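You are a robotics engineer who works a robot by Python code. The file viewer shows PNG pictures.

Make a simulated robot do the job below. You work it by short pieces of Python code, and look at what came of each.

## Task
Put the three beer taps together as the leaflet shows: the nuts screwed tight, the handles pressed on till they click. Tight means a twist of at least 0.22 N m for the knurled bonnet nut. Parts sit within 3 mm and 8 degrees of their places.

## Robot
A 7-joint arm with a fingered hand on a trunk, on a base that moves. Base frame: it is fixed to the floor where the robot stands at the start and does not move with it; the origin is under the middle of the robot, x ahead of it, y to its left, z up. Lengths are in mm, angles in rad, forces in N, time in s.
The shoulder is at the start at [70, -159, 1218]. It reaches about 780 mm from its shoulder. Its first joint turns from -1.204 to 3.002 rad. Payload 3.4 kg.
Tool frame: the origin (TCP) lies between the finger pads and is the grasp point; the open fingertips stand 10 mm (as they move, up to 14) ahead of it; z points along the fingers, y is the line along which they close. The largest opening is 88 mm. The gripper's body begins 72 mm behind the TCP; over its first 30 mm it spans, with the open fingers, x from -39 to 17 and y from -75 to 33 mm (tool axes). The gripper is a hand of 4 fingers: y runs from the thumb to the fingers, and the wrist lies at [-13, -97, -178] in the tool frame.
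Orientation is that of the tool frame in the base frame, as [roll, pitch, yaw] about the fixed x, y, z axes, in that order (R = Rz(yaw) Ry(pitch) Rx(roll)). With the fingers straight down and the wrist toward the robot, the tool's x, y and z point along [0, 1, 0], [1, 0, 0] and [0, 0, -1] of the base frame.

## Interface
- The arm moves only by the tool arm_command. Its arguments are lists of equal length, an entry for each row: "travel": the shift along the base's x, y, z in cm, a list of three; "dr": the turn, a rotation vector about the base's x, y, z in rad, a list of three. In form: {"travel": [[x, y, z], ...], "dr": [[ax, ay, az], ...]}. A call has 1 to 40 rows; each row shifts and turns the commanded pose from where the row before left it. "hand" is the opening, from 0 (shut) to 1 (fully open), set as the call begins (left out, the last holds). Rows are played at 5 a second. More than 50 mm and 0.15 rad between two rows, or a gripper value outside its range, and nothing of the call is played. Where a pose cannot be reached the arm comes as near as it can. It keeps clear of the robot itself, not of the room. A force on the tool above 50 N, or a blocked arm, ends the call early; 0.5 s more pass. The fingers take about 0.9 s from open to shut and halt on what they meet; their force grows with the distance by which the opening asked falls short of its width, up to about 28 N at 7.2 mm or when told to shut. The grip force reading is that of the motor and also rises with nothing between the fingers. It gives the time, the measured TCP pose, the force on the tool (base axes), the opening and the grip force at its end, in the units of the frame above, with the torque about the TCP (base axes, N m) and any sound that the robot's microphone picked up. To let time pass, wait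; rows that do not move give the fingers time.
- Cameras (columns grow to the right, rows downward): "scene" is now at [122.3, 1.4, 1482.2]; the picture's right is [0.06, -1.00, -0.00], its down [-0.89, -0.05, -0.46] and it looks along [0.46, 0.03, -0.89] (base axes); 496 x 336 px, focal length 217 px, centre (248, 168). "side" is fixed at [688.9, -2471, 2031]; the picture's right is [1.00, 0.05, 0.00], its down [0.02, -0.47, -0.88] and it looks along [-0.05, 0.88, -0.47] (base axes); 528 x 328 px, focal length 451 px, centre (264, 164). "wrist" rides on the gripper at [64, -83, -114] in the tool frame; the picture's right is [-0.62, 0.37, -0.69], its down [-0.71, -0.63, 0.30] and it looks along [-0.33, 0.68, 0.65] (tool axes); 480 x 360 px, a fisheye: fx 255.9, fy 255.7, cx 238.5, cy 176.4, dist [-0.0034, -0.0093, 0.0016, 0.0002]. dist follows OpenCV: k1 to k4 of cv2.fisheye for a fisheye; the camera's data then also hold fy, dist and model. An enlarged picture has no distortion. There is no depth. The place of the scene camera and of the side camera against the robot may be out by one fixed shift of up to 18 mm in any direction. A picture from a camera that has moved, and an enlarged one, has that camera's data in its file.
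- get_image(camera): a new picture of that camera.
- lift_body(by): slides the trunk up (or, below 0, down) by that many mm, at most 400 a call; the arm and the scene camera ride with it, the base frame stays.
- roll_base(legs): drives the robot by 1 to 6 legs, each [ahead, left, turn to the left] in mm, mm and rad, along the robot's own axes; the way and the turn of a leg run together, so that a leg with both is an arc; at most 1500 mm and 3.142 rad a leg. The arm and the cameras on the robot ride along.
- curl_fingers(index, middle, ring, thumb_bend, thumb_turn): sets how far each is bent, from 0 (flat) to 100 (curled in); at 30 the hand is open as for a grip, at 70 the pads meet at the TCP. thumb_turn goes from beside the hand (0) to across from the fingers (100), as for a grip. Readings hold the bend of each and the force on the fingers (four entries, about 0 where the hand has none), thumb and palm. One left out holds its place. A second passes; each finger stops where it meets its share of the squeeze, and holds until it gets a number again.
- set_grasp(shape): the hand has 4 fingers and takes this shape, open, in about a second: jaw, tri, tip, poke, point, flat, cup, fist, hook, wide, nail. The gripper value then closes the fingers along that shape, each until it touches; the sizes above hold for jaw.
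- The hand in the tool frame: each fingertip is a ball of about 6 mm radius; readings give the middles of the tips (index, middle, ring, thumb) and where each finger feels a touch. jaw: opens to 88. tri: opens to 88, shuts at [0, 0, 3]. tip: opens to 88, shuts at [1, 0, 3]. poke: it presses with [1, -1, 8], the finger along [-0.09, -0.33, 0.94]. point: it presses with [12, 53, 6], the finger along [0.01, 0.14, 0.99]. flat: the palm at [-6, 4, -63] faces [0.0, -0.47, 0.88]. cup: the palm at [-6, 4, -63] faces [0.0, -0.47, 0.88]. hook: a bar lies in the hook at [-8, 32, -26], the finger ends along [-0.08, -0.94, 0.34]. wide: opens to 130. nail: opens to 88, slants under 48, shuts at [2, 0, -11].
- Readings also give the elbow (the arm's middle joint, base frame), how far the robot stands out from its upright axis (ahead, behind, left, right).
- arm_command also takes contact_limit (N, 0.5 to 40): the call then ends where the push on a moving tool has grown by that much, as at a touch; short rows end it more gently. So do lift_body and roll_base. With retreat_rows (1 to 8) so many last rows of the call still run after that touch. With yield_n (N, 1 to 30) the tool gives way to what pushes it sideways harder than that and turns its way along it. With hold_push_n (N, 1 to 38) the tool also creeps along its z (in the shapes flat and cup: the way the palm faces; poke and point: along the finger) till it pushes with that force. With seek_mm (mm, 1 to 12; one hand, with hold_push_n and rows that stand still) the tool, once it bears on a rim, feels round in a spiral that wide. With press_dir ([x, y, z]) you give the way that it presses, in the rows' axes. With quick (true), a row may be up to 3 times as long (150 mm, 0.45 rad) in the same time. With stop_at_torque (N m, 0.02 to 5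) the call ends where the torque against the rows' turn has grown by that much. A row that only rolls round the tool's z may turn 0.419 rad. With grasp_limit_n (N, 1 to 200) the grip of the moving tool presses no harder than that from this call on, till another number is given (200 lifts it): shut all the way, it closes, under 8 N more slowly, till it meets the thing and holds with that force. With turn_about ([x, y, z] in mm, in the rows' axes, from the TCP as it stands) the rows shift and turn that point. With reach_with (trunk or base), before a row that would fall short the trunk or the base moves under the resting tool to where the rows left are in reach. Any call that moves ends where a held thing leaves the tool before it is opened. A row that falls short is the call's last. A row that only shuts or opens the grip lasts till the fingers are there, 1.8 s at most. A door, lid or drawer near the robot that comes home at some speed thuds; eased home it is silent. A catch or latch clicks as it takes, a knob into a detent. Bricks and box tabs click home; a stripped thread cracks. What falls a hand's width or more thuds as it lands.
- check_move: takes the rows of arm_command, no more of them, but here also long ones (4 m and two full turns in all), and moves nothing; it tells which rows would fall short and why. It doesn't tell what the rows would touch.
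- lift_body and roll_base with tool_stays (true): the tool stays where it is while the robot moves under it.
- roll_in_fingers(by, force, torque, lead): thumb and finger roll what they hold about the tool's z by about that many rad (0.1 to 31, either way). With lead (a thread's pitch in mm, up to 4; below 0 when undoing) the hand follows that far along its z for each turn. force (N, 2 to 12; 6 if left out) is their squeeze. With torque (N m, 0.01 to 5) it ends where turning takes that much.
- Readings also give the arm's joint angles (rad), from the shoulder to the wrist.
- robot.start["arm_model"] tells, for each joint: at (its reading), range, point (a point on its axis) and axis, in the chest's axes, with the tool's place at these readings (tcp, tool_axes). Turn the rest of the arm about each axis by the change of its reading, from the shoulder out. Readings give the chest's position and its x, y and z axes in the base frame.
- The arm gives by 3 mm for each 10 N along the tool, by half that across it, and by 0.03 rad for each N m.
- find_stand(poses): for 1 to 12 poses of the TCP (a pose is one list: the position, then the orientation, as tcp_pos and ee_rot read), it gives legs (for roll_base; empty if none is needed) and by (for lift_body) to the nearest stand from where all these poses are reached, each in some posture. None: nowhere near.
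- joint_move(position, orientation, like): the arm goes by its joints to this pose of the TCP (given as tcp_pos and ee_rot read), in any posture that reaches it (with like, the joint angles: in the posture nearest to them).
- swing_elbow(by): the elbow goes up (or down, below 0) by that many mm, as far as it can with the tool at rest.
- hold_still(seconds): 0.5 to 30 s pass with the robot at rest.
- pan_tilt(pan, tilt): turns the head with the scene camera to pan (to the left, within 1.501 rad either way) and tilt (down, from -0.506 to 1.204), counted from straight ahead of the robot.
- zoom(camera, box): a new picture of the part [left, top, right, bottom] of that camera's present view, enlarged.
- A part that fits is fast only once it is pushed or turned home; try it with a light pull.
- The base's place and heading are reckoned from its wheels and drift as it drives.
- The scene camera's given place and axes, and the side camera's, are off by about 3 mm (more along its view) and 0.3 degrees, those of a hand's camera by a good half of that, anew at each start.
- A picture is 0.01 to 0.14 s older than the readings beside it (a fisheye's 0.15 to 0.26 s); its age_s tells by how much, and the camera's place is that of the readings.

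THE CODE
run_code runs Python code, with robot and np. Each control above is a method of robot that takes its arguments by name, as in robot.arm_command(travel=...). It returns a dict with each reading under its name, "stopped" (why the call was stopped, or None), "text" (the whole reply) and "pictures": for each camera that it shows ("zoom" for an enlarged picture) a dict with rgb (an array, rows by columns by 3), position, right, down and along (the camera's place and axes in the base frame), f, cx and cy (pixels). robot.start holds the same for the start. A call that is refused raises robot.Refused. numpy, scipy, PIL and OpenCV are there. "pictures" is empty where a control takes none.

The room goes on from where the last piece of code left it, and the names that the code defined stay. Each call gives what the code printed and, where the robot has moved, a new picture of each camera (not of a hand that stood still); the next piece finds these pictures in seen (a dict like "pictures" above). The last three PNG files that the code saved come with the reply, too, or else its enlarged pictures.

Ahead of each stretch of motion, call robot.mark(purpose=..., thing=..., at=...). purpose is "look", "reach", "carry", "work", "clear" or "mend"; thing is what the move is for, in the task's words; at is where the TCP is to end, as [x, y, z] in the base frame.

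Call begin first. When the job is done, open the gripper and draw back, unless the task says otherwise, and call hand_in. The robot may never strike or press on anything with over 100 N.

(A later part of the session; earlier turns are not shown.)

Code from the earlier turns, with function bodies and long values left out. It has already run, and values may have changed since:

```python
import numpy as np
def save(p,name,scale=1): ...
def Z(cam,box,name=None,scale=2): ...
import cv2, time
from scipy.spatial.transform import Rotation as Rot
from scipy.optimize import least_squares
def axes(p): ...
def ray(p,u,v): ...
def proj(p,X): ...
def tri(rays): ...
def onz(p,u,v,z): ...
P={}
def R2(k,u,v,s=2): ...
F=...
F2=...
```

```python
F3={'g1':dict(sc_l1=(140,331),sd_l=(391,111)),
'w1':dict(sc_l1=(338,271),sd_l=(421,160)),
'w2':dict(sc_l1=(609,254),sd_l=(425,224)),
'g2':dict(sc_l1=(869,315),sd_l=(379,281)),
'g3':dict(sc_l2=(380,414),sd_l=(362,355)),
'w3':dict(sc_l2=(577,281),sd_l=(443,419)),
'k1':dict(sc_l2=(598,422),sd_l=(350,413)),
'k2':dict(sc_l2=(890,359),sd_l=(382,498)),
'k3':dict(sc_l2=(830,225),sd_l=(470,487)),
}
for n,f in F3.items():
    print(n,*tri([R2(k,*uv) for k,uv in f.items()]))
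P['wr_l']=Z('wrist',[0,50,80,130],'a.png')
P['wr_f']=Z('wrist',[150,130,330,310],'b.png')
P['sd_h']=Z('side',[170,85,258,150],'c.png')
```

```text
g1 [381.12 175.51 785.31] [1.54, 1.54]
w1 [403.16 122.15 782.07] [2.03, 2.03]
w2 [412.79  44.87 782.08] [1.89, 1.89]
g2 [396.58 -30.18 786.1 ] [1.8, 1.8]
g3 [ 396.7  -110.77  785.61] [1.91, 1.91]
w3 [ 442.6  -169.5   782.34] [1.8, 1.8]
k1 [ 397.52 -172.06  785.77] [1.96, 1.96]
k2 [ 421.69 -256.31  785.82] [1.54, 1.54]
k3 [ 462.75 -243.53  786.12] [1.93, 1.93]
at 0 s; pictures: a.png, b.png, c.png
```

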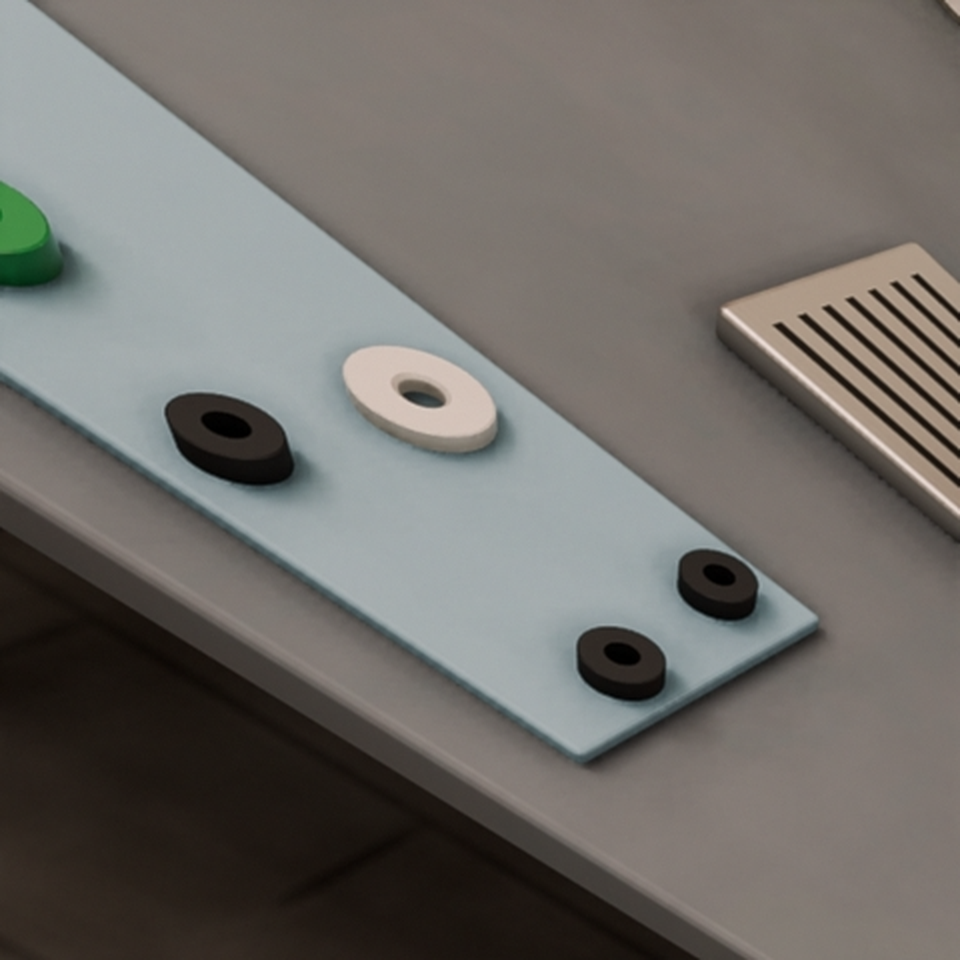

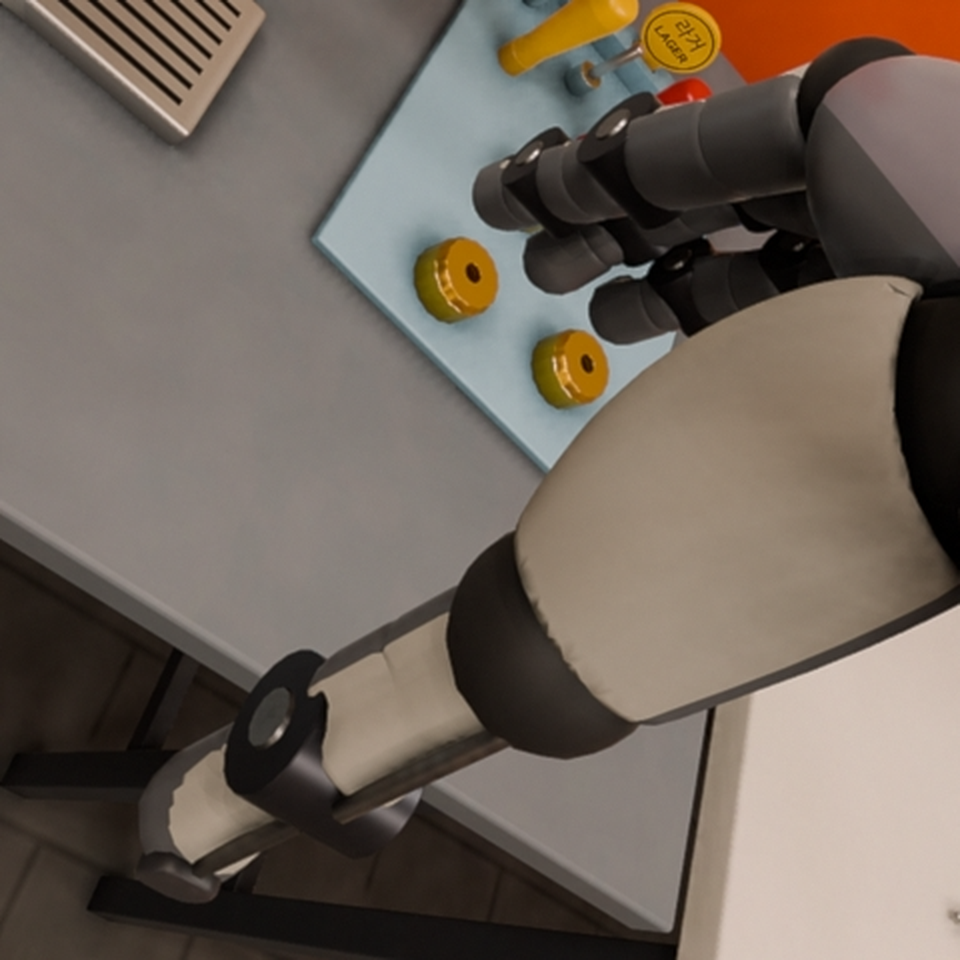

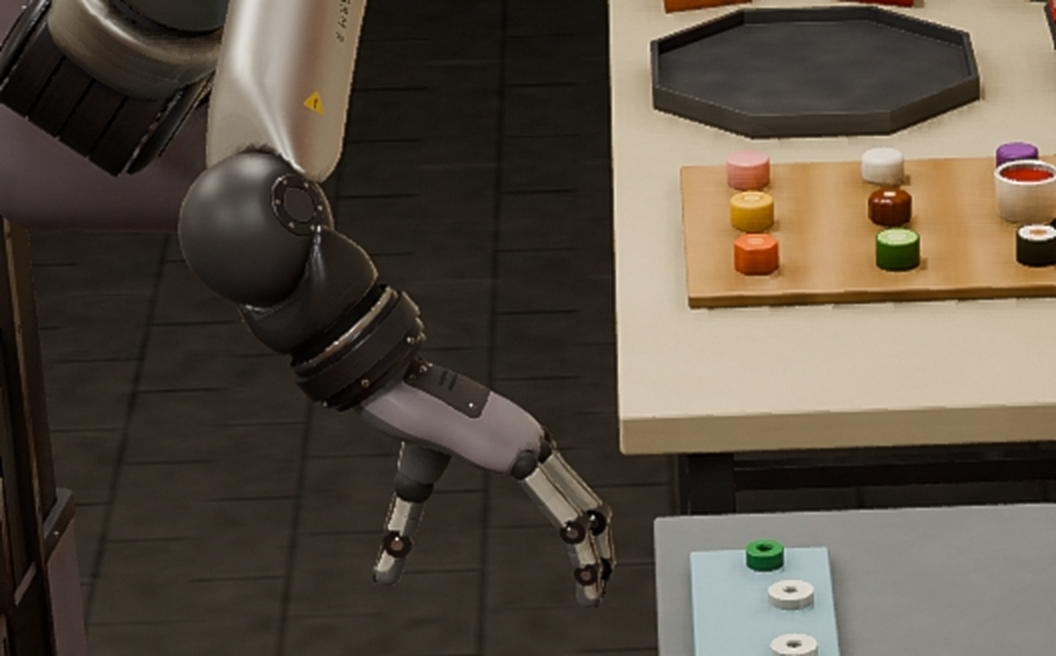

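```python
F3['w3']['wr_l']=(421,388); F3['k1']['wr_l']=(226,425); F3['k2']['wr_l']=(622,653); F3['k3']['wr_l']=(718,574)
F3['lmatNR']=dict(sc_l2=(943,464),sd_l=(323,538),wr_l=(582,756))
F3['lmatFR']=dict(sc_l2=(868,184),sd_l=(510,529),wr_l=(818,620))
F3['lmatNL']=dict(sc_l1=(59,514),sd_l=(303,116))
F3['lmatFL']=dict(sc_l1=(68,219),sd_l=(465,110))
ALL={**F,**F2,**F3}
def camadj(p,dp,dr):
    q=dict(p); R=Rot.from_rotvec(dr).as_matrix(); A=axes(p)
    q['position']=np.array(p['position'])+dp; q['right']=R@A[0];q['down']=R@A[1];q['along']=R@A[2]; return q
names=list(ALL)
X0=np.array([tri([R2(k,*uv) for k,uv in ALL[n].items()])[0] for n in names])
groups=[['tapL','tapM','tapR'],['slotL','slotM','slotR','cFR','cBR'],['nutA','nutB','nutC'],['levA','levB','levC'],['hY','hR','hB'],['g1','g2','g3'],['w1','w2','w3'],['k1','k2','k3'],['matNL','matNR','matFL','lmatNR','lmatFR','lmatNL','lmatFL']]
def res(x):
    sh=x[:3]; c={'sc':(x[3:6]+sh,x[6:9]),'sd':(x[9:12]+sh,x[12:15]),'wr':(x[15:18],x[18:21])}
    X=x[21:].reshape(-1,3); r=[]
    Q={k:camadj(P[k],*c[k[:2]]) for k in P}
    for n,Xi in zip(names,X):
        for k,uv in ALL[n].items(): r+=list((proj(Q[k],Xi)*2-uv)/1.5)
    r+=list(sh/8)+list(x[3:6]/2.5)+list(x[6:9]/0.004)+list(x[9:12]/2.5)+list(x[12:15]/0.004)+list(x[15:18]/1.3)+list(x[18:21]/0.0025)
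    for g in groups:
        z=np.array([X[names.index(n),2] for n in g]); r+=list((z-z.mean())/0.2)
    # thumb tip in side view
    tt=np.array([327.8,-518.3,1088.4])+Rot.from_euler('xyz',[3.141,0.001,1.572]).apply([-0.4,-50.8,1.9])
    r+=list((proj(Q['sd_h'],tt)*2-[387,570])/4)
    return np.array(r)
s=least_squares(res,np.r_[np.zeros(21),X0.ravel()],x_scale=np.r_[[1]*6,[.001]*3,[1]*3,[.001]*3,[1]*3,[.001]*3,np.ones(X0.size)])
x=s.x; print(np.sqrt(np.mean(s.fun**2)), 'shift',x[:3],'sc',x[3:6],x[6:9]*1e3,'sd',x[9:12],x[12:15]*1e3,'wr',x[15:18],x[18:21]*1e3)
W0={n:X for n,X in zip(names,x[21:].reshape(-1,3))}; BA0=x[:21].copy()
for n in W0: print(n,W0[n])
Z('side',[130,150,290,290],'a.png'); Z('scene',[300,170,496,300],'b.png'); Z('scene',[130,170,330,300],'c.png')
```

```text
0.4241003870504818 shift [ 2.03 -5.49 -5.28] sc [ 0.95 -0.13 -0.56] [1.37 6.19 1.36] sd [-0.75 -0.41  0.04] [ 0.61 -1.75  0.69] wr [-0.82 -0.25 -0.36] [-2.33  3.59  1.09]
tapL [ 612.01 -216.49  974.57]
tapM [ 628.03 -330.    974.6 ]
tapR [ 644.21 -443.88  974.55]
slotL [ 696.17 -204.17  980.45]
slotM [ 712.36 -318.03  980.45]
slotR [ 728.56 -431.83  980.45]
cFR [ 708.5  -489.44  980.47]
cBR [ 763.09 -482.27  980.44]
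nutA [ 654.34 -670.04  791.92]
nutB [ 675.25 -761.51  791.89]
nutC [ 748.68 -685.04  791.92]
levA [ 767.98 -746.74  826.45]
levB [ 863.73 -677.27  826.42]
levC [ 885.17 -614.75  826.46]
hY [ 824.17 -629.13  861.07]
hR [ 829.17 -709.54  861.1 ]
hB [ 833.37 -789.06  861.1 ]
bY [ 922.49 -704.92  819.  ]
bR [ 926.95 -784.94  818.82]
bB [ 917.77 -624.75  819.28]
matNL [ 612.69 -596.67  766.63]
matNR [ 627.74 -845.68  766.76]
matFL [ 951.32 -578.5   766.8 ]
g1 [380.68 171.42 779.74]
w1 [403.01 118.27 776.39]
w2 [412.6   41.05 776.38]
g2 [396.62 -33.89 779.78]
g3 [ 396.72 -114.37  779.75]
w3 [ 442.75 -172.74  776.42]
k1 [ 397.56 -175.48  779.84]
k2 [ 421.72 -259.56  779.83]
k3 [ 462.74 -246.59  779.85]
lmatNR [ 395.65 -276.33  766.65]
lmatFR [ 483.12 -263.88  766.75]
lmatNL [330.33 188.9  766.74]
lmatFL [418.82 201.24 766.76]
at 0 s; pictures: a.png, b.png, c.png
```

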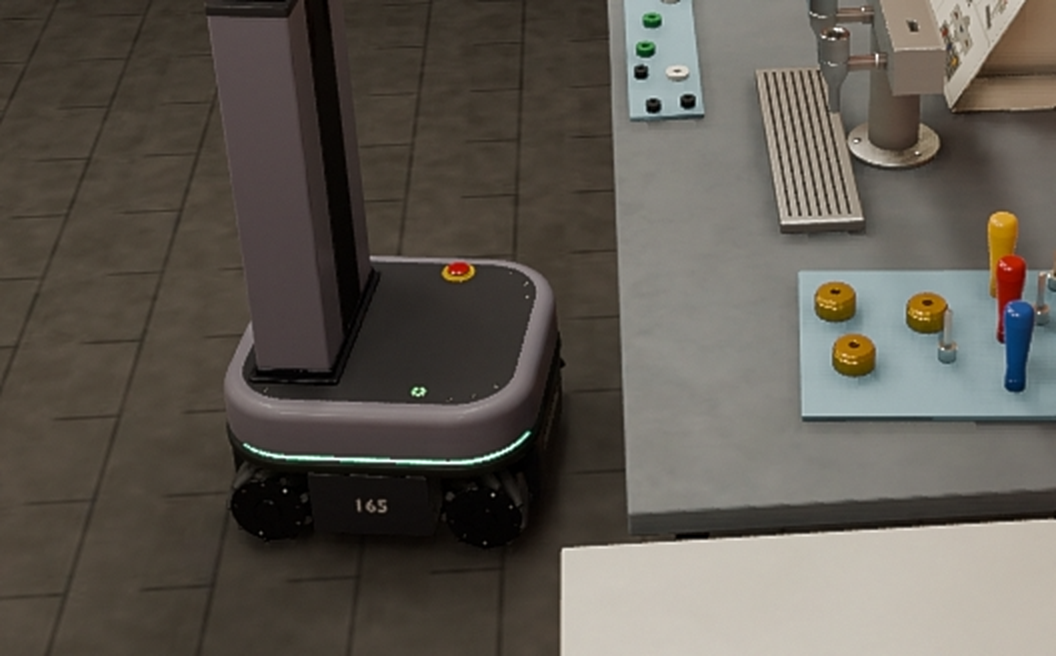

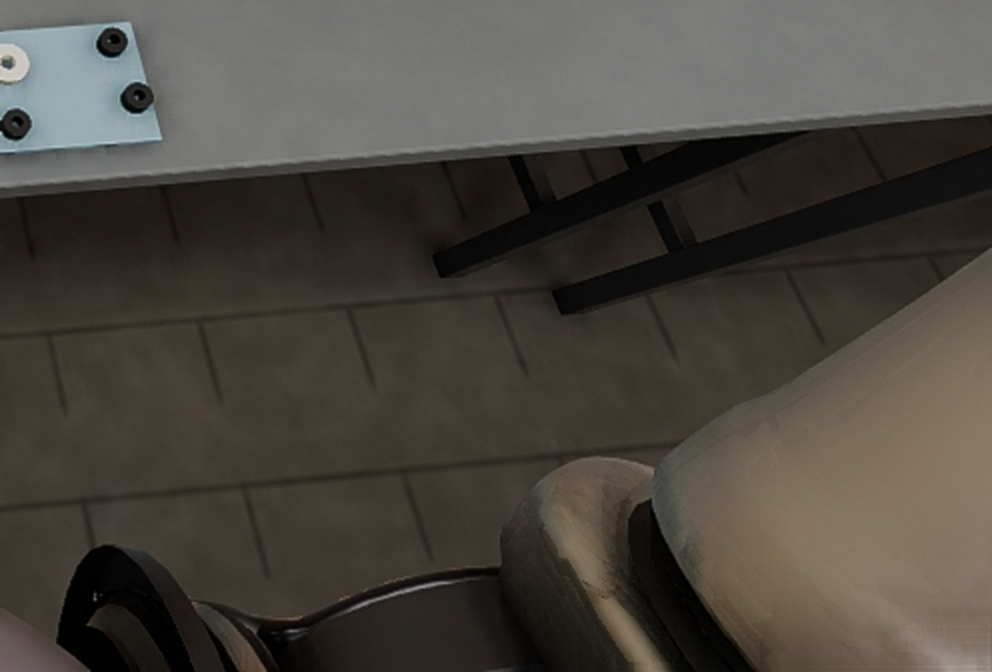

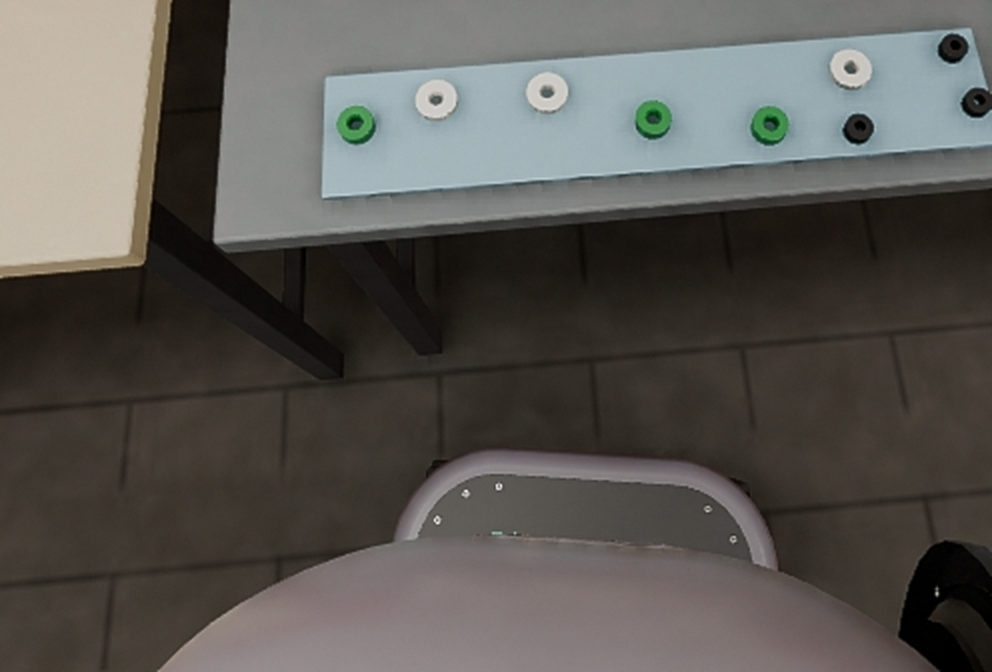

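```python
am=robot.start['arm_model']
Q0=np.array(am['at']); RNG=np.array(am['range']); PT=np.array(am['point']); AX=np.array(am['axis']); AX/=np.linalg.norm(AX,axis=1)[:,None]
T0=np.array(am['tcp']); RT0=np.array(am['tool_axes']).T
u_,s_,vt_=np.linalg.svd(RT0); RT0=u_@vt_
def rotm(a,t):
    K=np.array([[0,-a[2],a[1]],[a[2],0,-a[0]],[-a[1],a[0],0]]); return np.eye(3)+np.sin(t)*K+(1-np.cos(t))*K@K
def fk(q,full=False):
    R=np.eye(3);t=np.zeros(3);pts=[];axs=[]
    for i in range(7):
        p=R@PT[i]+t; a=R@AX[i]; pts.append(p);axs.append(a)
        Ri=rotm(a,q[i]-Q0[i]); R=Ri@R; t=Ri@(t-p)+p
    if full: return R@T0+t,R@RT0,np.array(pts),np.array(axs)
    return R@T0+t,R@RT0
def Rdown(yaw): return Rot.from_euler('xyz',[np.pi,0,yaw]).as_matrix()
def ik(p,R,q0,n=100):
    q=np.array(q0,float); mid=RNG.mean(1); half=(RNG[:,1]-RNG[:,0])/2
    for it in range(n):
        t,Rt,pts,axs=fk(q,True)
        e=np.r_[(p-t)/300,Rot.from_matrix(R@Rt.T).as_rotvec()]
        J=np.vstack([np.cross(axs,t-pts).T/300,axs.T])
        Jp=J.T@np.linalg.inv(J@J.T+1e-3*np.eye(6))
        g=-((q-mid)/half)**5*0.1
        dq=Jp@e+(np.eye(7)-np.linalg.pinv(J)@J)@g*(it<n-15)
        dq*=min(1,0.3/np.abs(dq).max())
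        q=np.clip(q+dq,RNG[:,0],RNG[:,1])
    t,Rt=fk(q); return q,np.linalg.norm(p-t),np.linalg.norm(Rot.from_matrix(R@Rt.T).as_rotvec())
sc0=camadj(robot.start['pictures']['scene'],BA0[3:6]+BA0[:3],BA0[6:9])
print('table front edge',onz(sc0,173,217,762),onz(sc0,495,190,762))
print('legs',onz(sc0,216,241,0),onz(sc0,387,224,0))
def pose(p,yaw): return [float(v) for v in p]+[np.pi,0,float(yaw)]
h=1.57+0.06
for name,ps in dict(badges=[pose(W0['bR']+[0,0,10],h),pose(W0['bR']+[0,0,220],h),pose(W0['bB']+[0,0,220],h),pose(W0['slotL']+[0,0,100],1.71),pose(W0['slotR']+[0,0,40],1.71)],
   left=[pose(W0['g1'],1.71),pose(W0['k2'],1.71),pose(W0['tapL']+[0,0,80],1.71),pose(W0['tapR']+[0,0,80],1.71)],
   all=[pose(W0['bR']+[0,0,10],1.57),pose(W0['g1'],2.6),pose(W0['k2'],2.2),pose(W0['tapL']+[0,0,80],1.71),pose(W0['tapR']+[0,0,80],1.71)]).items():
    r=robot.find_stand(poses=ps); print(name,r['text'])
```

```text
table front edge [294.48 257.13 762.  ] [ 451.44 -849.68  762.  ]
legs [334.51 221.73   0.  ] [ 508.15 -915.52    0.  ]
badges legs: [[375.0, -450.0, 0.0]]
by: -100.0
left legs: [[75.0, -75.0, 0.0], [0.0, 0.0, 0.262]]
by: 0.0
all legs: None
by: None
at 0 s; pictures: scene, wrist, side
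```

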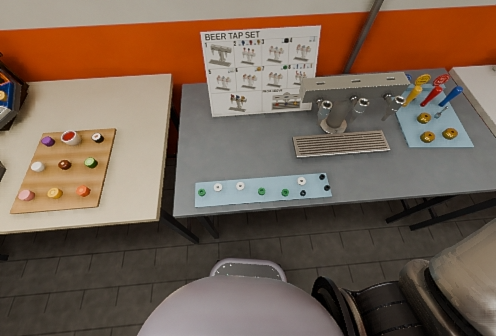

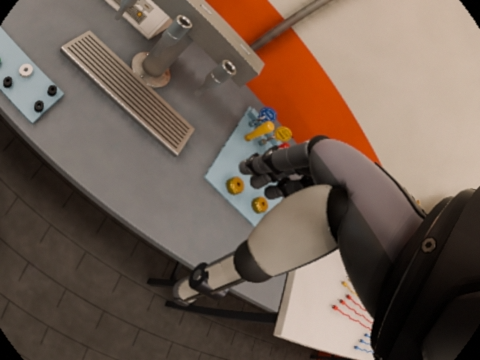

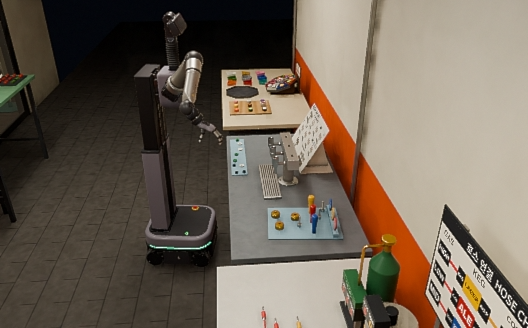

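```python
def tochest(p,st):
    x,y,hd,dz=st; Rz=rotm([0,0,1],-hd); return Rz@(np.array(p)-[x,y,1215+dz])
def wristdist(p,yaw,st):
    w=np.array(p)+Rdown(yaw)@[-13,-97,-178]; return np.linalg.norm(tochest(w,st)-[69.7,-156.7,0.6])
print(np.linalg.norm(PT[3]-PT[1]),np.linalg.norm(PT[5]-PT[1]), RT0.T@(PT[5]-T0))
for q4 in [0.035,0.3,0.5,0.7,0.9,1.2,1.5,2.0,2.5]:
    q=Q0.copy();q[3]=q4; pts=fk(q,True)[2]; print(q4,np.linalg.norm(pts[5]-pts[1]).round(1),end='; ')
print()
def test(st,items,verbose=True):
    out=[]
    for n,p,yaws in items:
        best=None
        for yaw in yaws:
            q,ep,er=ik(tochest(p,st),Rdown(yaw-st[2]),Q0,60)
            m=np.min(np.minimum(q-RNG[:,0],RNG[:,1]-q))
            sc=(m if ep<1 and er<0.01 else -ep)
            if best is None or sc>best[0]: best=(sc,yaw,q,wristdist(p,yaw,st))
        out.append(best)
        if verbose: print(n,'margin %.2f yaw %.2f'%best[:2],best[2],'wd %.0f'%best[3])
    return out
up=np.array([0,0,1.])
items=[('bR',W0['bR']+10*up,[1.627]),('bRup',W0['bR']+120*up,[1.627]),('bB',W0['bB']+10*up,[1.627]),('slotL',W0['slotL']+90*up,[1.712]),('slotR',W0['slotR']+45*up,[1.712]),
 ('k1',W0['k1'],[2.2,2.6,3.0]),('k2',W0['k2'],[2.2,2.6,3.0]),('tapL',W0['tapL']+20*up,[1.7,2.1,2.5]),('tapR',W0['tapR']+20*up,[1.7,2.1]),('tapR+',W0['tapR']+150*up,[1.7,2.1]),('levC',W0['levC'],[1.4,1.7]),('hB',W0['hB'],[1.1,1.4]),('w1',W0['w1'],[2.9,3.1]),('g1',W0['g1'],[2.9,3.1])]
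for st in [(230,-450,0.6,-100),(130,-400,0.85,-130)]:
    print(st); test(st,items)
```

```text
281.1960170414937 407.46252588428297 [ -12.59  -96.8  -177.87]
0.035 572.9; 0.3 574.1; 0.5 568.4; 0.7 557.0; 0.9 540.0; 1.2 504.4; 1.5 457.6; 2.0 357.4; 2.5 235.0; 
(230, -450, 0.6, -100)
bR margin 0.90 yaw 1.63 [ 1.79  0.8  -0.88  0.93 -1.52  0.78  1.73] wd 537
bRup margin 0.97 yaw 1.63 [ 1.99  0.66 -1.21  1.03 -1.55  0.97  1.86] wd 526
bB margin 0.82 yaw 1.63 [ 2.02  0.42 -0.74  1.43 -1.33  0.5   1.51] wd 470
slotL margin -44.58 yaw 1.71 [ 2.89 -0.4  -0.19  1.84 -2.38  0.6   3.  ] wd 405
slotR margin 0.03 yaw 1.71 [ 2.91 -0.37 -0.49  2.3  -1.89  0.35  2.19] wd 285
k1 margin 0.31 yaw 3.00 [ 1.86 -0.08  0.79  2.2   0.43  0.88 -1.07] wd 311
k2 margin 0.14 yaw 2.20 [ 1.76 -0.11  0.81  2.38  0.74  1.47 -0.45] wd 266
tapL margin 0.39 yaw 1.70 [ 2.58  0.23  0.78  2.1  -1.48 -1.06  2.04] wd 335
tapR margin -37.46 yaw 2.10 [ 2.97 -0.4  -0.55  2.51 -1.45  0.63  1.33] wd 203
tapR+ margin -100.27 yaw 2.10 [ 2.97 -0.4  -0.72  2.41 -2.14  0.99  2.03] wd 270
levC margin 0.80 yaw 1.70 [ 2.08  0.4  -0.74  1.59 -1.19  0.55  1.25] wd 441
hB margin 0.85 yaw 1.40 [ 2.11  0.58 -1.09  1.59 -1.26  0.73  1.43] wd 442
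w1 margin -151.75 yaw 3.10 [ 1.23 -0.4   1.32  0.5  -1.89 -0.69  0.37] wd 585
g1 margin -320.92 yaw 2.90 [ 1.24 -0.4   1.05  0.25 -1.72 -0.73  0.62] wd 634
(130, -400, 0.85, -130)
bR margin -57.17 yaw 1.63 [ 1.51  1.43  0.08  0.27 -2.63  0.73  2.22] wd 647
bRup margin -53.79 yaw 1.63 [ 2.67  1.39 -0.74  0.24 -2.86  0.88  2.4 ] wd 643
bB margin 0.49 yaw 1.63 [ 1.58  0.97 -1.    0.53 -1.58  0.82  2.25] wd 567
slotL margin -13.26 yaw 1.71 [ 2.6  -0.4  -0.75  1.74 -2.37  0.68  3.  ] wd 412
slotR margin 0.21 yaw 1.71 [ 2.31 -0.19 -1.37  1.99 -1.62  0.95  1.95] wd 361
k1 margin 0.06 yaw 2.20 [ 2.15  0.06  0.52  2.45  0.75  1.09 -0.32] wd 246
k2 margin -53.04 yaw 3.00 [ 2.29  0.2  -0.13  2.51 -0.56  0.9  -0.35] wd 203
tapL margin 0.14 yaw 2.50 [ 2.83 -0.24 -0.52  2.16 -1.77  0.61  1.61] wd 321
tapR margin 0.21 yaw 2.10 [ 2.4  -0.19 -1.4   2.28 -1.55  1.17  1.31] wd 292
tapR+ margin 0.12 yaw 2.10 [ 2.4  -0.28 -1.71  2.02 -1.8   1.47  1.64] wd 353
levC margin 0.89 yaw 1.70 [ 1.83  0.85 -1.02  0.92 -1.53  0.79  1.88] wd 538
hB margin 0.68 yaw 1.40 [ 1.9   1.18 -1.27  0.71 -1.56  0.88  2.09] wd 556
w1 margin 0.35 yaw 3.10 [ 1.76 -0.05  0.76  1.2  -1.55 -0.35  0.76] wd 504
g1 margin 0.21 yaw 3.10 [ 1.56 -0.2   0.97  0.8  -1.4  -0.53  0.42] wd 549
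at 0 s; pictures: none, as the robot has not moved
```

```python
SH=PT[1].copy(); WR=PT[5].copy(); WT=RT0.T@(WR-T0)
def mkdec(a1,a2,a3):
    z=a1/np.linalg.norm(a1); y=a2-z*(a2@z); y/=np.linalg.norm(y); B=np.c_[np.cross(y,z),y,z]
    a=B.T@a3; return B,np.arctan2(a[0],a[2])
DEC1=mkdec(*AX[:3]); DEC2=mkdec(*AX[4:])
wrap=lambda a:(a+np.pi)%(2*np.pi)-np.pi
def dec(Rs,D,q0):
    B,b0=D; M=B.T@Rs@B@rotm([0,1,0],b0)
    b=np.arccos(np.clip(M[:,2,2],-1,1)); a=np.arctan2(M[:,1,2],M[:,0,2]); c=np.arctan2(M[:,2,1],-M[:,2,0])
    return [wrap(np.c_[a,b-b0,c]+q0),wrap(np.c_[a+np.pi,-b-b0,c+np.pi]+q0)]
q4s=np.linspace(0.2,2.51,200); v4=np.array([PT[3]+rotm(AX[3],q-Q0[3])@(WR-PT[3])-SH for q in q4s]); d4=np.linalg.norm(v4,axis=1)
psis=np.linspace(-np.pi,np.pi,48,endpoint=False)
def aik(p,R):
    w=p+R@WT-SH; d=np.linalg.norm(w)
    if d>d4[0] or d<d4[-1]: return None
    q4=np.interp(-d,-d4,q4s); R4=rotm(AX[3],q4-Q0[3]); v=PT[3]+R4@(WR-PT[3])-SH
    wn=w/d; vn=v/np.linalg.norm(v); ax=np.cross(vn,wn); Ra=rotm(ax/np.linalg.norm(ax),np.arctan2(np.linalg.norm(ax),vn@wn))
    R3=Rot.from_rotvec(np.outer(psis,wn)).as_matrix()@Ra
    Rw=np.transpose(R3@R4,(0,2,1))@R@RT0.T
    el=R3@(PT[3]-SH)+SH
    out=[np.c_[a,np.full(len(psis),q4),b,el] for a in dec(R3,DEC1,Q0[:3]) for b in dec(Rw,DEC2,Q0[4:])]
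    return np.vstack(out)
def margin(p,yaw,st,ret=False):
    S=aik(tochest(p,st),Rdown(yaw-st[2]))
    if S is None: return (-1,None) if ret else -1
    q=S[:,:7]; m=np.minimum(q-RNG[:,0],RNG[:,1]-q); m[:,3]=np.minimum(q[:,3]-0.35,2.6-q[:,3]); m=m.min(1)
    m[(q[:,4]>0.3)|(q[:,5]<0.1)|(S[:,9]+1215+st[3]<1040)]=-0.9   # keep the start's wrist branch, elbow clear of table things
    i=m.argmax(); return (m[i],S[i]) if ret else m[i]
print(margin(np.array([327.8,-518.3,1088.4]),1.572,(0,0,0,0),True))
def stand_score(st,pts):
    w=9
    for p,yaws in pts:
        w=min(w,max(margin(p,y,st) for y in yaws))
        if w<0: break
    return w
tapsS=[(W0[n]+dz*up,[1.3,1.7,2.1]) for n in('tapL','tapR') for dz in(10,140)]
S1=[(W0['bR']+10*up,[1.627]),(W0['bR']+120*up,[1.627]),(W0['slotL']+100*up,[1.712]),(W0['slotL']+45*up,[1.712]),(W0['slotR']+100*up,[1.712])]
S2=[(W0[n]+dz*up,[1.7,2.1,2.5,2.9]) for n in('k1','k2') for dz in (0,100)]
S3=[(W0[n]+dz*up,[1.2,1.6]) for n in('levB','levC') for dz in (-10,100)]
S4=[(W0[n]+dz*up,[2.1,2.5,2.9]) for n in('w1','w3') for dz in (0,100)]
S5=[(W0[n]+dz*up,[0.8,1.2,1.6]) for n in('nutB','nutC') for dz in (-10,100)]
S6=[(W0[n]+dz*up,[2.1,2.5,2.9]) for n in('g1','g3') for dz in (0,100)]
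S7=[(W0[n]+dz*up,[1.1,1.5]) for n in('hB','hY') for dz in (-10,100)]
def search(pts,hds=(0.14,0.4,0.7),dzs=(0,-70,-140),xs=range(-50,380,50),ys=range(-600,51,50),top=4):
    o=[(round(stand_score((x,y,hd,dz),pts),2),x,y,hd,dz) for hd in hds for dz in dzs for x in xs for y in ys]
    o.sort(reverse=True); return o[:top]
t=time.time()
for n,pts in dict(S1=S1,S123=S1+S2+S3+tapsS,S13=S1+S3+tapsS,S23=S2+S3+tapsS,S246=S2+S4+S6+tapsS,S456=S4+S5+S6+tapsS,S2_7=S7+S6+S2+S3+S4+S5+tapsS).items():
    print(n,search(pts),round(time.time()-t))
```

```text
(np.float64(0.6545344694759532), array([   2.31,    0.3 ,   -1.34,    1.75,   -1.62,    1.31,    1.11,  265.2 , -265.13,  171.17]))
S1 [(np.float64(0.06), 200, -550, 0.7, 0), (np.float64(0.04), 250, -450, 0.14, 0), (np.float64(0.04), 200, -600, 0.7, -70), (np.float64(0.02), 200, -550, 0.4, 0)] 0
S123 [(np.float64(-0.0), 300, -600, 0.4, 0), (np.float64(-0.0), 250, -500, 0.4, 0), (np.float64(-0.0), 150, -550, 0.7, -70), (np.float64(-0.0), 150, -550, 0.7, -140)] 1
S13 [(np.float64(-0.0), 300, -600, 0.4, 0), (np.float64(-0.0), 250, -500, 0.4, 0), (np.float64(-0.0), 150, -550, 0.7, -140), (np.float64(-0.01), 300, -550, 0.4, 0)] 1
S23 [(np.float64(0.1), 150, -550, 0.4, 0), (np.float64(0.07), 100, -450, 0.7, -70), (np.float64(0.06), 150, -600, 0.7, 0), (np.float64(0.05), 150, -500, 0.4, 0)] 6
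S246 [(np.float64(0.5), -50, -50, 0.7, 0), (np.float64(0.49), -50, -50, 0.4, 0), (np.float64(0.46), -50, -100, 0.7, 0), (np.float64(0.45), -50, -150, 0.7, 0)] 12
S456 [(np.float64(0.11), 100, -300, 0.7, 0), (np.float64(-0.0), 200, -200, 0.7, -70), (np.float64(-0.0), 150, -350, 0.7, 0), (np.float64(-0.0), 150, -400, 0.7, 0)] 15
S2_7 [(np.float64(-0.0), 200, -250, 0.4, -140), (np.float64(-0.0), 200, -600, 0.14, -140), (np.float64(-0.01), 250, -600, 0.14, -70), (np.float64(-0.01), 50, -500, 0.7, -140)] 17
at 0 s; pictures: none, as the robot has not moved
```

```python
def margin(p,yaw,st,ret=False):
    S=aik(tochest(p,st),Rdown(yaw-st[2]))
    if S is None: return (-1,None) if ret else -1
    q=S[:,:7]; m=np.minimum(q-RNG[:,0],RNG[:,1]-q); m[:,3]=np.minimum(q[:,3]-0.35,2.6-q[:,3]); m=m.min(1)
    m[(S[:,9]+1215+st[3]<1020)]=-0.9
    i=m.argmax(); return (m[i],S[i]) if ret else m[i]
def show(st,pts):
    print(st)
    for p,yaws in pts:
        b=max([(margin(p,y,st,True),y) for y in yaws],key=lambda a:a[0][0]); print('  ',p.round(),b[1],'m %.2f'%b[0][0],b[0][1])
show((270,-430,0.14,0),S1+S3+tapsS+S5+S7+S2)
for n,pts in dict(S1=S1,S123=S1+S2+S3+tapsS,S13=S1+S3+tapsS,S23=S2+S3+tapsS,S246=S2+S4+S6+tapsS,S357=S3+S5+S7+tapsS,S456=S4+S5+S6+tapsS,S2_7=S7+S6+S2+S3+S4+S5+tapsS).items():
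    print(n,search(pts,hds=(-0.15,0.14,0.4,0.7,1.0),dzs=(0,-80)))
```

```text
(270, -430, 0.14, 0)
   [ 927. -785.  829.] 1.627 m 0.26 [   0.89    0.31   -2.27    0.61   -0.03    0.97    2.31  282.57 -263.43 -148.95]
   [ 927. -785.  939.] 1.627 m 0.63 [   1.76    0.25   -0.78    0.98   -1.53    0.75    1.78  334.53 -245.85   32.06]
   [ 696. -204. 1080.] 1.712 m 0.45 [   1.8     0.05    1.5     1.69    1.15    1.53   -1.48  343.36 -141.22   63.39]
   [ 696. -204. 1025.] 1.712 m 0.44 [   1.67    0.04    1.45    1.7     1.01    1.51   -1.43  349.33 -139.83   24.95]
   [ 729. -432. 1080.] 1.712 m 0.36 [   2.56    0.57    0.67    2.24    1.34    0.84   -1.52  223.44 -293.46  192.25]
   [ 864. -677.  816.] 1.2 m 1.07 [   1.74    0.73    0.44    1.42    0.76    0.52   -1.15  287.52 -334.23   10.96]
   [ 864. -677.  926.] 1.2 m 0.95 [   1.99    0.99    0.62    1.65    0.98    0.77   -1.6   232.86 -380.63   48.62]
   [ 885. -615.  816.] 1.2 m 0.99 [   1.64    0.62    0.61    1.34    0.87    0.63   -1.25  307.37 -306.86   -5.44]
   [ 885. -615.  926.] 1.2 m 1.02 [   1.9     0.81    0.72    1.58    1.03    0.83   -1.52  272.57 -345.78   47.12]
   [ 612. -216.  985.] 2.1 m 0.54 [   1.56    0.14    1.4     2.03    0.83    1.42   -1.53  350.6  -166.97   -7.06]
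   [ 612. -216. 1115.] 2.1 m 0.56 [   2.      0.16    1.51    2.01    1.3     1.35   -1.59  325.86 -172.8   115.46]
   [ 644. -444.  985.] 1.3 m 0.13 [  2.66  -0.19   0.48   2.47   1.15   0.62  -0.29 217.68 -91.42 230.63]
   [ 644. -444. 1115.] 1.3 m 0.15 [  -0.93    2.39   -1.83    2.45    1.44    1.64   -1.1   253.35 -327.32  128.01]
   [ 675. -762.  782.] 1.6 m 0.76 [   2.16    1.59    0.06    1.84    0.01    0.33   -1.52   81.56 -436.44  -25.4 ]
   [ 675. -762.  892.] 1.6 m 0.48 [   0.45    1.88    1.94    2.12    0.51    0.34   -1.87   52.53 -430.92   60.41]
   [ 749. -685.  782.] 1.6 m 0.83 [   1.83    0.5    -0.15    1.77   -0.46    0.63    0.06  311.8  -295.32   35.87]
   [ 749. -685.  892.] 1.6 m 0.56 [   2.15    0.18   -0.46    2.04   -0.7     0.67    0.53  312.39 -218.52  128.46]
   [ 833. -789.  851.] 1.1 m 1.12 [   1.84    1.12    0.52    1.48    0.83    0.54   -1.52  206.24 -402.18   13.55]
   [ 833. -789.  961.] 1.5 m 0.99 [   1.97    1.45    0.88    1.59   -1.84   -0.69    0.51  128.67 -431.58    6.44]
   [ 824. -629.  851.] 1.1 m 0.88 [   1.97    0.54    0.23    1.72    0.78    0.65   -0.79  304.65 -295.24   68.97]
   [ 824. -629.  961.] 1.1 m 0.70 [   2.22    0.87    0.46    1.9     1.01    0.92   -1.31  236.37 -362.62   94.9 ]
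   [ 398. -175.  780.] 2.9 m 0.33 [   0.87   -0.07    1.07    1.81    0.19    1.07   -1.99  273.1  -111.42 -188.21]
   [ 398. -175.  880.] 2.9 m 0.35 [   0.88   -0.05    1.31    2.06    0.33    1.35   -2.16  279.22 -116.24 -182.53]
   [ 422. -260.  780.] 2.9 m 0.53 [   1.01    0.17    0.94    2.07    0.08    1.03   -1.87  297.81 -181.84 -161.9 ]
   [ 422. -260.  880.] 2.5 m 0.28 [   1.31   -0.07    1.      2.32    0.36    1.52   -1.32  333.41 -112.83  -86.62]
S1 [(np.float64(0.59), 200, -600, 0.7, 0), (np.float64(0.54), 200, -600, 0.7, -80), (np.float64(0.52), 250, -600, 0.7, -80), (np.float64(0.51), 200, -550, 0.7, -80)]
S123 [(np.float64(0.42), 200, -600, 0.7, 0), (np.float64(0.41), 200, -600, 0.7, -80), (np.float64(0.35), 150, -600, 0.7, -80), (np.float64(0.32), 200, -500, 0.4, -80)]
S13 [(np.float64(0.42), 200, -600, 0.7, 0), (np.float64(0.41), 200, -600, 0.7, -80), (np.float64(0.35), 250, -550, 0.4, 0), (np.float64(0.35), 150, -600, 0.7, -80)]
S23 [(np.float64(0.55), 150, -600, 0.7, -80), (np.float64(0.48), 150, -600, 0.7, 0), (np.float64(0.42), 200, -600, 0.7, 0), (np.float64(0.42), 150, -500, 0.4, -80)]
S246 [(np.float64(0.56), -50, -100, 0.4, 0), (np.float64(0.56), -50, -150, 0.4, 0), (np.float64(0.51), 0, 0, 0.14, 0), (np.float64(0.5), 50, 0, -0.15, 0)]
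S357 [(np.float64(0.49), 150, -500, 0.4, -80), (np.float64(0.48), 150, -550, 0.4, -80), (np.float64(0.47), 150, -600, 0.7, 0), (np.float64(0.41), 200, -550, 0.4, 0)]
S456 [(np.float64(0.26), 50, -400, 1.0, -80), (np.float64(0.25), 50, -350, 0.7, -80), (np.float64(0.2), 100, -300, 0.7, 0), (np.float64(0.19), 0, -400, 1.0, -80)]
S2_7 [(np.float64(-0.01), 350, -250, 1.0, -80), (np.float64(-0.01), 350, -400, 1.0, -80), (np.float64(-0.01), 300, -200, 0.7, -80), (np.float64(-0.01), 300, -200, 0.4, -80)]
at 0 s; pictures: none, as the robot has not moved
```

```python
def w2r(p,st):  # world point -> equivalent point for the robot standing at the start
    x,y,hd,dz=st; return rotm([0,0,1],-hd-0.0)@(np.array(p,float)-[x,y,dz])+[-2.7,0.6,0]
def dry(st,wps,p0=np.array([327.8,-518.3,1088.4]),y0=1.572):
    tr=[];dr=[]
    for p,yaw in wps:
        p=w2r(p,st); yaw=yaw-st[2]
        tr.append(list((p-p0)/10)); dr.append([0,0,float(yaw-y0)]); p0,y0=p,yaw
    r=robot.check_move(travel=tr,dr=dr); return r['text']
def at(n,z): return np.r_[W0[n][:2],z]
for st in [(200,-550,0.5,0),(230,-530,0.45,0),(220,-560,0.6,0),(250,-520,0.35,0),(230,-530,0.45,-60)]:
    print(st)
    print(' B',dry(st,[(at('bR',900),1.627),(at('bR',828),1.627),(at('bR',900),1.627),((850,-600,1080),1.65),(at('slotL',1080),1.712),(at('slotL',1020),1.712),(at('slotL',1080),1.712),((850,-600,1080),1.65),(at('bB',828),1.627),((850,-600,1080),1.65),(at('slotR',1080),1.712),(at('slotR',1020),1.712)]))
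    print(' K',dry(st,[(at('slotR',1080),1.712),((500,-300,1050),2.2),(at('k1',820),2.6),(at('k1',775),2.6),((480,-200,1020),2.4),(at('tapL',1020),2.1),(at('tapL',975),2.1),((480,-200,1020),2.4),(at('k2',775),2.4),((500,-350,1020),2.0),(at('tapR',1020),1.7),(at('tapR',975),1.7)]))
    print(' L',dry(st,[(at('tapR',1030),1.7),(at('levC',950),1.5),(at('levC',815),1.5),(at('levC',950),1.5),((620,-500,1080),1.7),(at('tapL',1080),2.1),(at('tapL',1000),2.1),(at('tapR',1100),1.7),(at('tapR',1000),1.7)]))
```

```text
(200, -550, 0.5, 0)
 B would fall short: row 5, 6, 7, 8, 11, 12 (row 5: the arm would meet the robot's body; short by 330.0 mm and 0.035 rad; another posture of the arm reaches the last pose; with reach_with the robot looks for a place from which the rows are in reach)
fingertips at the last pose, as now bent (base frame): [[565.0, -162.0, 1019.0], [561.0, -175.0, 1018.0], [556.0, -188.0, 1021.0], [471.0, -132.0, 1020.0]]
 K would fall short: row 1, 2, 3 (row 1: the arm would meet the robot's body; short by 58.0 mm and 0.052 rad; another posture of the arm reaches the last pose; with reach_with the robot looks for a place from which the rows are in reach)
fingertips at the last pose, as now bent (base frame): [[485.0, -132.0, 974.0], [481.0, -146.0, 973.0], [476.0, -159.0, 976.0], [391.0, -101.0, 975.0]]
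 L would fall short: row 1 (row 1: the arm would meet the robot's body; short by 102.0 mm and 0.087 rad; another posture of the arm reaches the last pose; with reach_with the robot looks for a place from which the rows are in reach)
fingertips at the last pose, as now bent (base frame): [[485.0, -132.0, 999.0], [481.0, -146.0, 998.0], [476.0, -159.0, 1001.0], [391.0, -101.0, 1000.0]]
(230, -530, 0.45, 0)
 B would fall short: row 5, 6, 7, 8, 11, 12 (row 5: the arm would meet the robot's body; short by 339.0 mm and 0.052 rad; another posture of the arm reaches the last pose; with reach_with the robot looks for a place from which the rows are in reach)
fingertips at the last pose, as now bent (base frame): [[537.0, -138.0, 1019.0], [534.0, -152.0, 1018.0], [529.0, -165.0, 1021.0], [441.0, -113.0, 1020.0]]
 K would fall short: row 2 (row 2: the arm would meet the robot's body; short by 210.0 mm and 0.401 rad; another posture of the arm reaches the last pose; with reach_with the robot looks for a place from which the rows are in reach)
fingertips at the last pose, as now bent (base frame): [[455.0, -113.0, 974.0], [452.0, -126.0, 973.0], [447.0, -140.0, 976.0], [360.0, -86.0, 975.0]]
 L would fall short: row 1, 5, 6, 7 (row 1: joint 4 at its end (1 is at the shoulder); short by 155.0 mm and 0.122 rad; another posture of the arm reaches the last pose; with reach_with the robot looks for a place from which the rows are in reach)
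fingertips at the last pose, as now bent (base frame): [[455.0, -113.0, 999.0], [452.0, -126.0, 998.0], [448.0, -140.0, 1001.0], [360.0, -86.0, 1000.0]]
(220, -560, 0.6, 0)
 B would fall short: row 5, 6, 7, 8, 11, 12 (row 5: the arm would meet the robot's body; short by 325.0 mm and 0.035 rad; another posture of the arm reaches the last pose; with reach_with the robot looks for a place from which the rows are in reach)
fingertips at the last pose, as now bent (base frame): [[535.0, -198.0, 1019.0], [530.0, -211.0, 1018.0], [524.0, -224.0, 1021.0], [444.0, -159.0, 1020.0]]
 K would fall short: row 1, 2, 3 (row 1: the arm would meet the robot's body; short by 43.0 mm and 0.052 rad; another posture of the arm reaches the last pose; with reach_with the robot looks for a place from which the rows are in reach)
fingertips at the last pose, as now bent (base frame): [[459.0, -161.0, 974.0], [453.0, -174.0, 973.0], [447.0, -186.0, 976.0], [368.0, -120.0, 975.0]]
 L would fall short: row 1, 5, 6, 7 (row 1: the arm would meet the robot's body; short by 98.0 mm and 0.105 rad; another posture of the arm reaches the last pose; with reach_with the robot looks for a place from which the rows are in reach)
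fingertips at the last pose, as now bent (base frame): [[459.0, -161.0, 999.0], [453.0, -174.0, 998.0], [447.0, -186.0, 1001.0], [368.0, -121.0, 1000.0]]
(250, -520, 0.35, 0)
 B would fall short: row 5, 6, 7, 8, 11, 12 (row 5: the arm would meet the robot's body; short by 342.0 mm and 0.052 rad; another posture of the arm reaches the last pose; with reach_with the robot looks for a place from which the rows are in reach)
fingertips at the last pose, as now bent (base frame): [[526.0, -86.0, 1019.0], [524.0, -100.0, 1018.0], [521.0, -114.0, 1021.0], [428.0, -70.0, 1020.0]]
 K would fall short: row 1, 2, 3, 4, 5, 6, 7, 8, 9, 10, 11, 12 (row 1: the arm would meet the robot's body; short by 137.0 mm and 0.052 rad; another posture of the arm reaches the last pose; with reach_with the robot looks for a place from which the rows are in reach)
fingertips at the last pose, as now bent (base frame): [[442.0, -69.0, 974.0], [440.0, -83.0, 973.0], [437.0, -97.0, 976.0], [345.0, -52.0, 975.0]]
 L would fall short: row 1, 2, 5, 6 (row 1: joint 4 at its end (1 is at the shoulder); short by 221.0 mm and 0.105 rad; another posture of the arm reaches the last pose; with reach_with the robot looks for a place from which the rows are in reach)
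fingertips at the last pose, as now bent (base frame): [[442.0, -69.0, 999.0], [440.0, -83.0, 998.0], [437.0, -96.0, 1001.0], [345.0, -52.0, 1000.0]]
(230, -530, 0.45, -60)
 B would fall short: row 5, 6, 7, 8, 11, 12 (row 5: the arm would meet the robot's body; short by 366.0 mm and 0.052 rad; another posture of the arm reaches the last pose; with reach_with the robot looks for a place from which the rows are in reach)
fingertips at the last pose, as now bent (base frame): [[537.0, -138.0, 1079.0], [534.0, -152.0, 1078.0], [529.0, -165.0, 1081.0], [441.0, -113.0, 1080.0]]
 K would fall short: row 1, 2, 3, 4, 5, 6, 7, 8, 9, 10, 11, 12 (row 1: the arm would meet the robot's body; short by 176.0 mm and 0.122 rad; another posture of the arm reaches the last pose; with reach_with the robot looks for a place from which the rows are in reach)
fingertips at the last pose, as now bent (base frame): [[455.0, -113.0, 1034.0], [452.0, -126.0, 1033.0], [447.0, -140.0, 1036.0], [360.0, -86.0, 1035.0]]
 L would fall short: row 1, 2, 5, 6, 7 (row 1: the arm would meet the robot's body; short by 184.0 mm and 0.14 rad; another posture of the arm reaches the last pose; with reach_with the robot looks for a place from which the rows are in reach)
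fingertips at the last pose, as now bent (base frame): [[455.0, -113.0, 1059.0], [452.0, -126.0, 1058.0], [448.0, -140.0, 1061.0], [360.0, -86.0, 1060.0]]
at 0 s; pictures: scene, wrist, side
```

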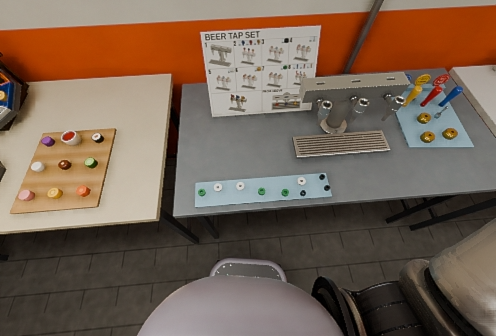

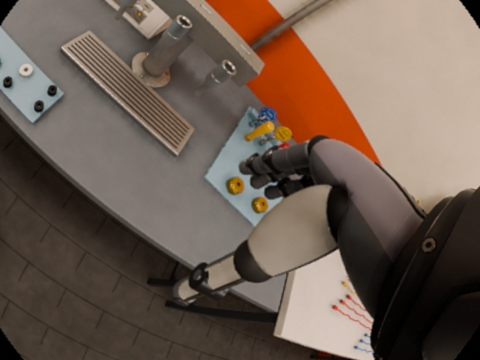

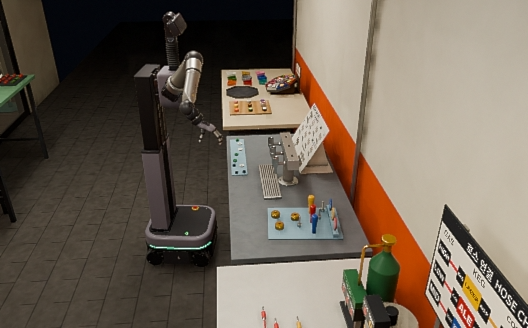

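```python
import re
def chk(wps,p0=np.array([327.8,-518.3,1088.4]),y0=1.572):
    tr=[];dr=[]
    for p,yaw in wps:
        p=np.array(p,float); tr.append(list((p-p0)/10)); dr.append([0,0,float(yaw-y0)]); p0,y0=p,yaw
    t=robot.check_move(travel=tr,dr=dr)['text']
    m=re.search(r'would fall short: row ([\d, ]+)\(',t)
    return ([int(a) for a in m.group(1).replace(',',' ').split()] if m else []),t
t=time.time()
ys=list(range(-500,301,50))
for z in (1080,):
  for yaw in (1.2,1.57,2.0):
    print('z',z,'yaw',yaw,'y=',ys)
    for x in (400,450,500,550,600,650):
        bad,tx=chk([((x,y,z),yaw) for y in ys])
        print(x,''.join('x' if i+1 in bad else '.' for i in range(len(ys))),tx[tx.find('('):][:50],round(time.time()-t))
```

```text
z 1080 yaw 1.2 y= [-500, -450, -400, -350, -300, -250, -200, -150, -100, -50, 0, 50, 100, 150, 200, 250, 300]
400 .....xxxxxxxxxxxx (row 6: the arm would meet the robot's body; short 0
450 ..............xxx (row 15: the arm would meet the robot's body; shor 1
500 ......xxxxxxxxxxx (row 7: the arm would meet the robot's body; short 2
550 ......xxxxxxxxxxx (row 7: the arm would meet the robot's body; short 2
600 ......xxxxxxxxxxx (row 7: the arm would meet the robot's body; short 3
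650 x.....xxxxxxxxxxx (row 1: the arm is stretched; short by 8.0 mm and  3
z 1080 yaw 1.57 y= [-500, -450, -400, -350, -300, -250, -200, -150, -100, -50, 0, 50, 100, 150, 200, 250, 300]
400 ......xxxxxxxxxxx (row 7: the arm would meet the robot's body; short 4
450 ..............x.x (row 15: the arm would meet the robot's body; shor 4
500 .........xxxxxxxx (row 10: the arm would meet the robot's body; shor 5
550 ........xxxxxxxxx (row 9: the arm would meet the robot's body; short 6
600 ........xxxxxxxxx (row 9: the arm would meet the robot's body; short 6
650 x.......xxxxxxxxx (row 1: the arm is stretched; short by 33.0 mm and 7
z 1080 yaw 2.0 y= [-500, -450, -400, -350, -300, -250, -200, -150, -100, -50, 0, 50, 100, 150, 200, 250, 300]
400 .......xxxxxxxxxx (row 8: the arm would meet the robot's body; short 7
450 ...........xxxxxx (row 12: the arm would meet the robot's body; shor 8
500 ...........xxxxxx (row 12: the arm would meet the robot's body; shor 9
550 ...........xxxxxx (row 12: the arm would meet the robot's body; shor 9
600 x..........xxxxxx (row 1: the arm is stretched; short by 26.0 mm and 10
650 xxx.........xxxxx (row 1: the arm is stretched; short by 72.0 mm and 11
at 0 s; pictures: scene, wrist, side
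```

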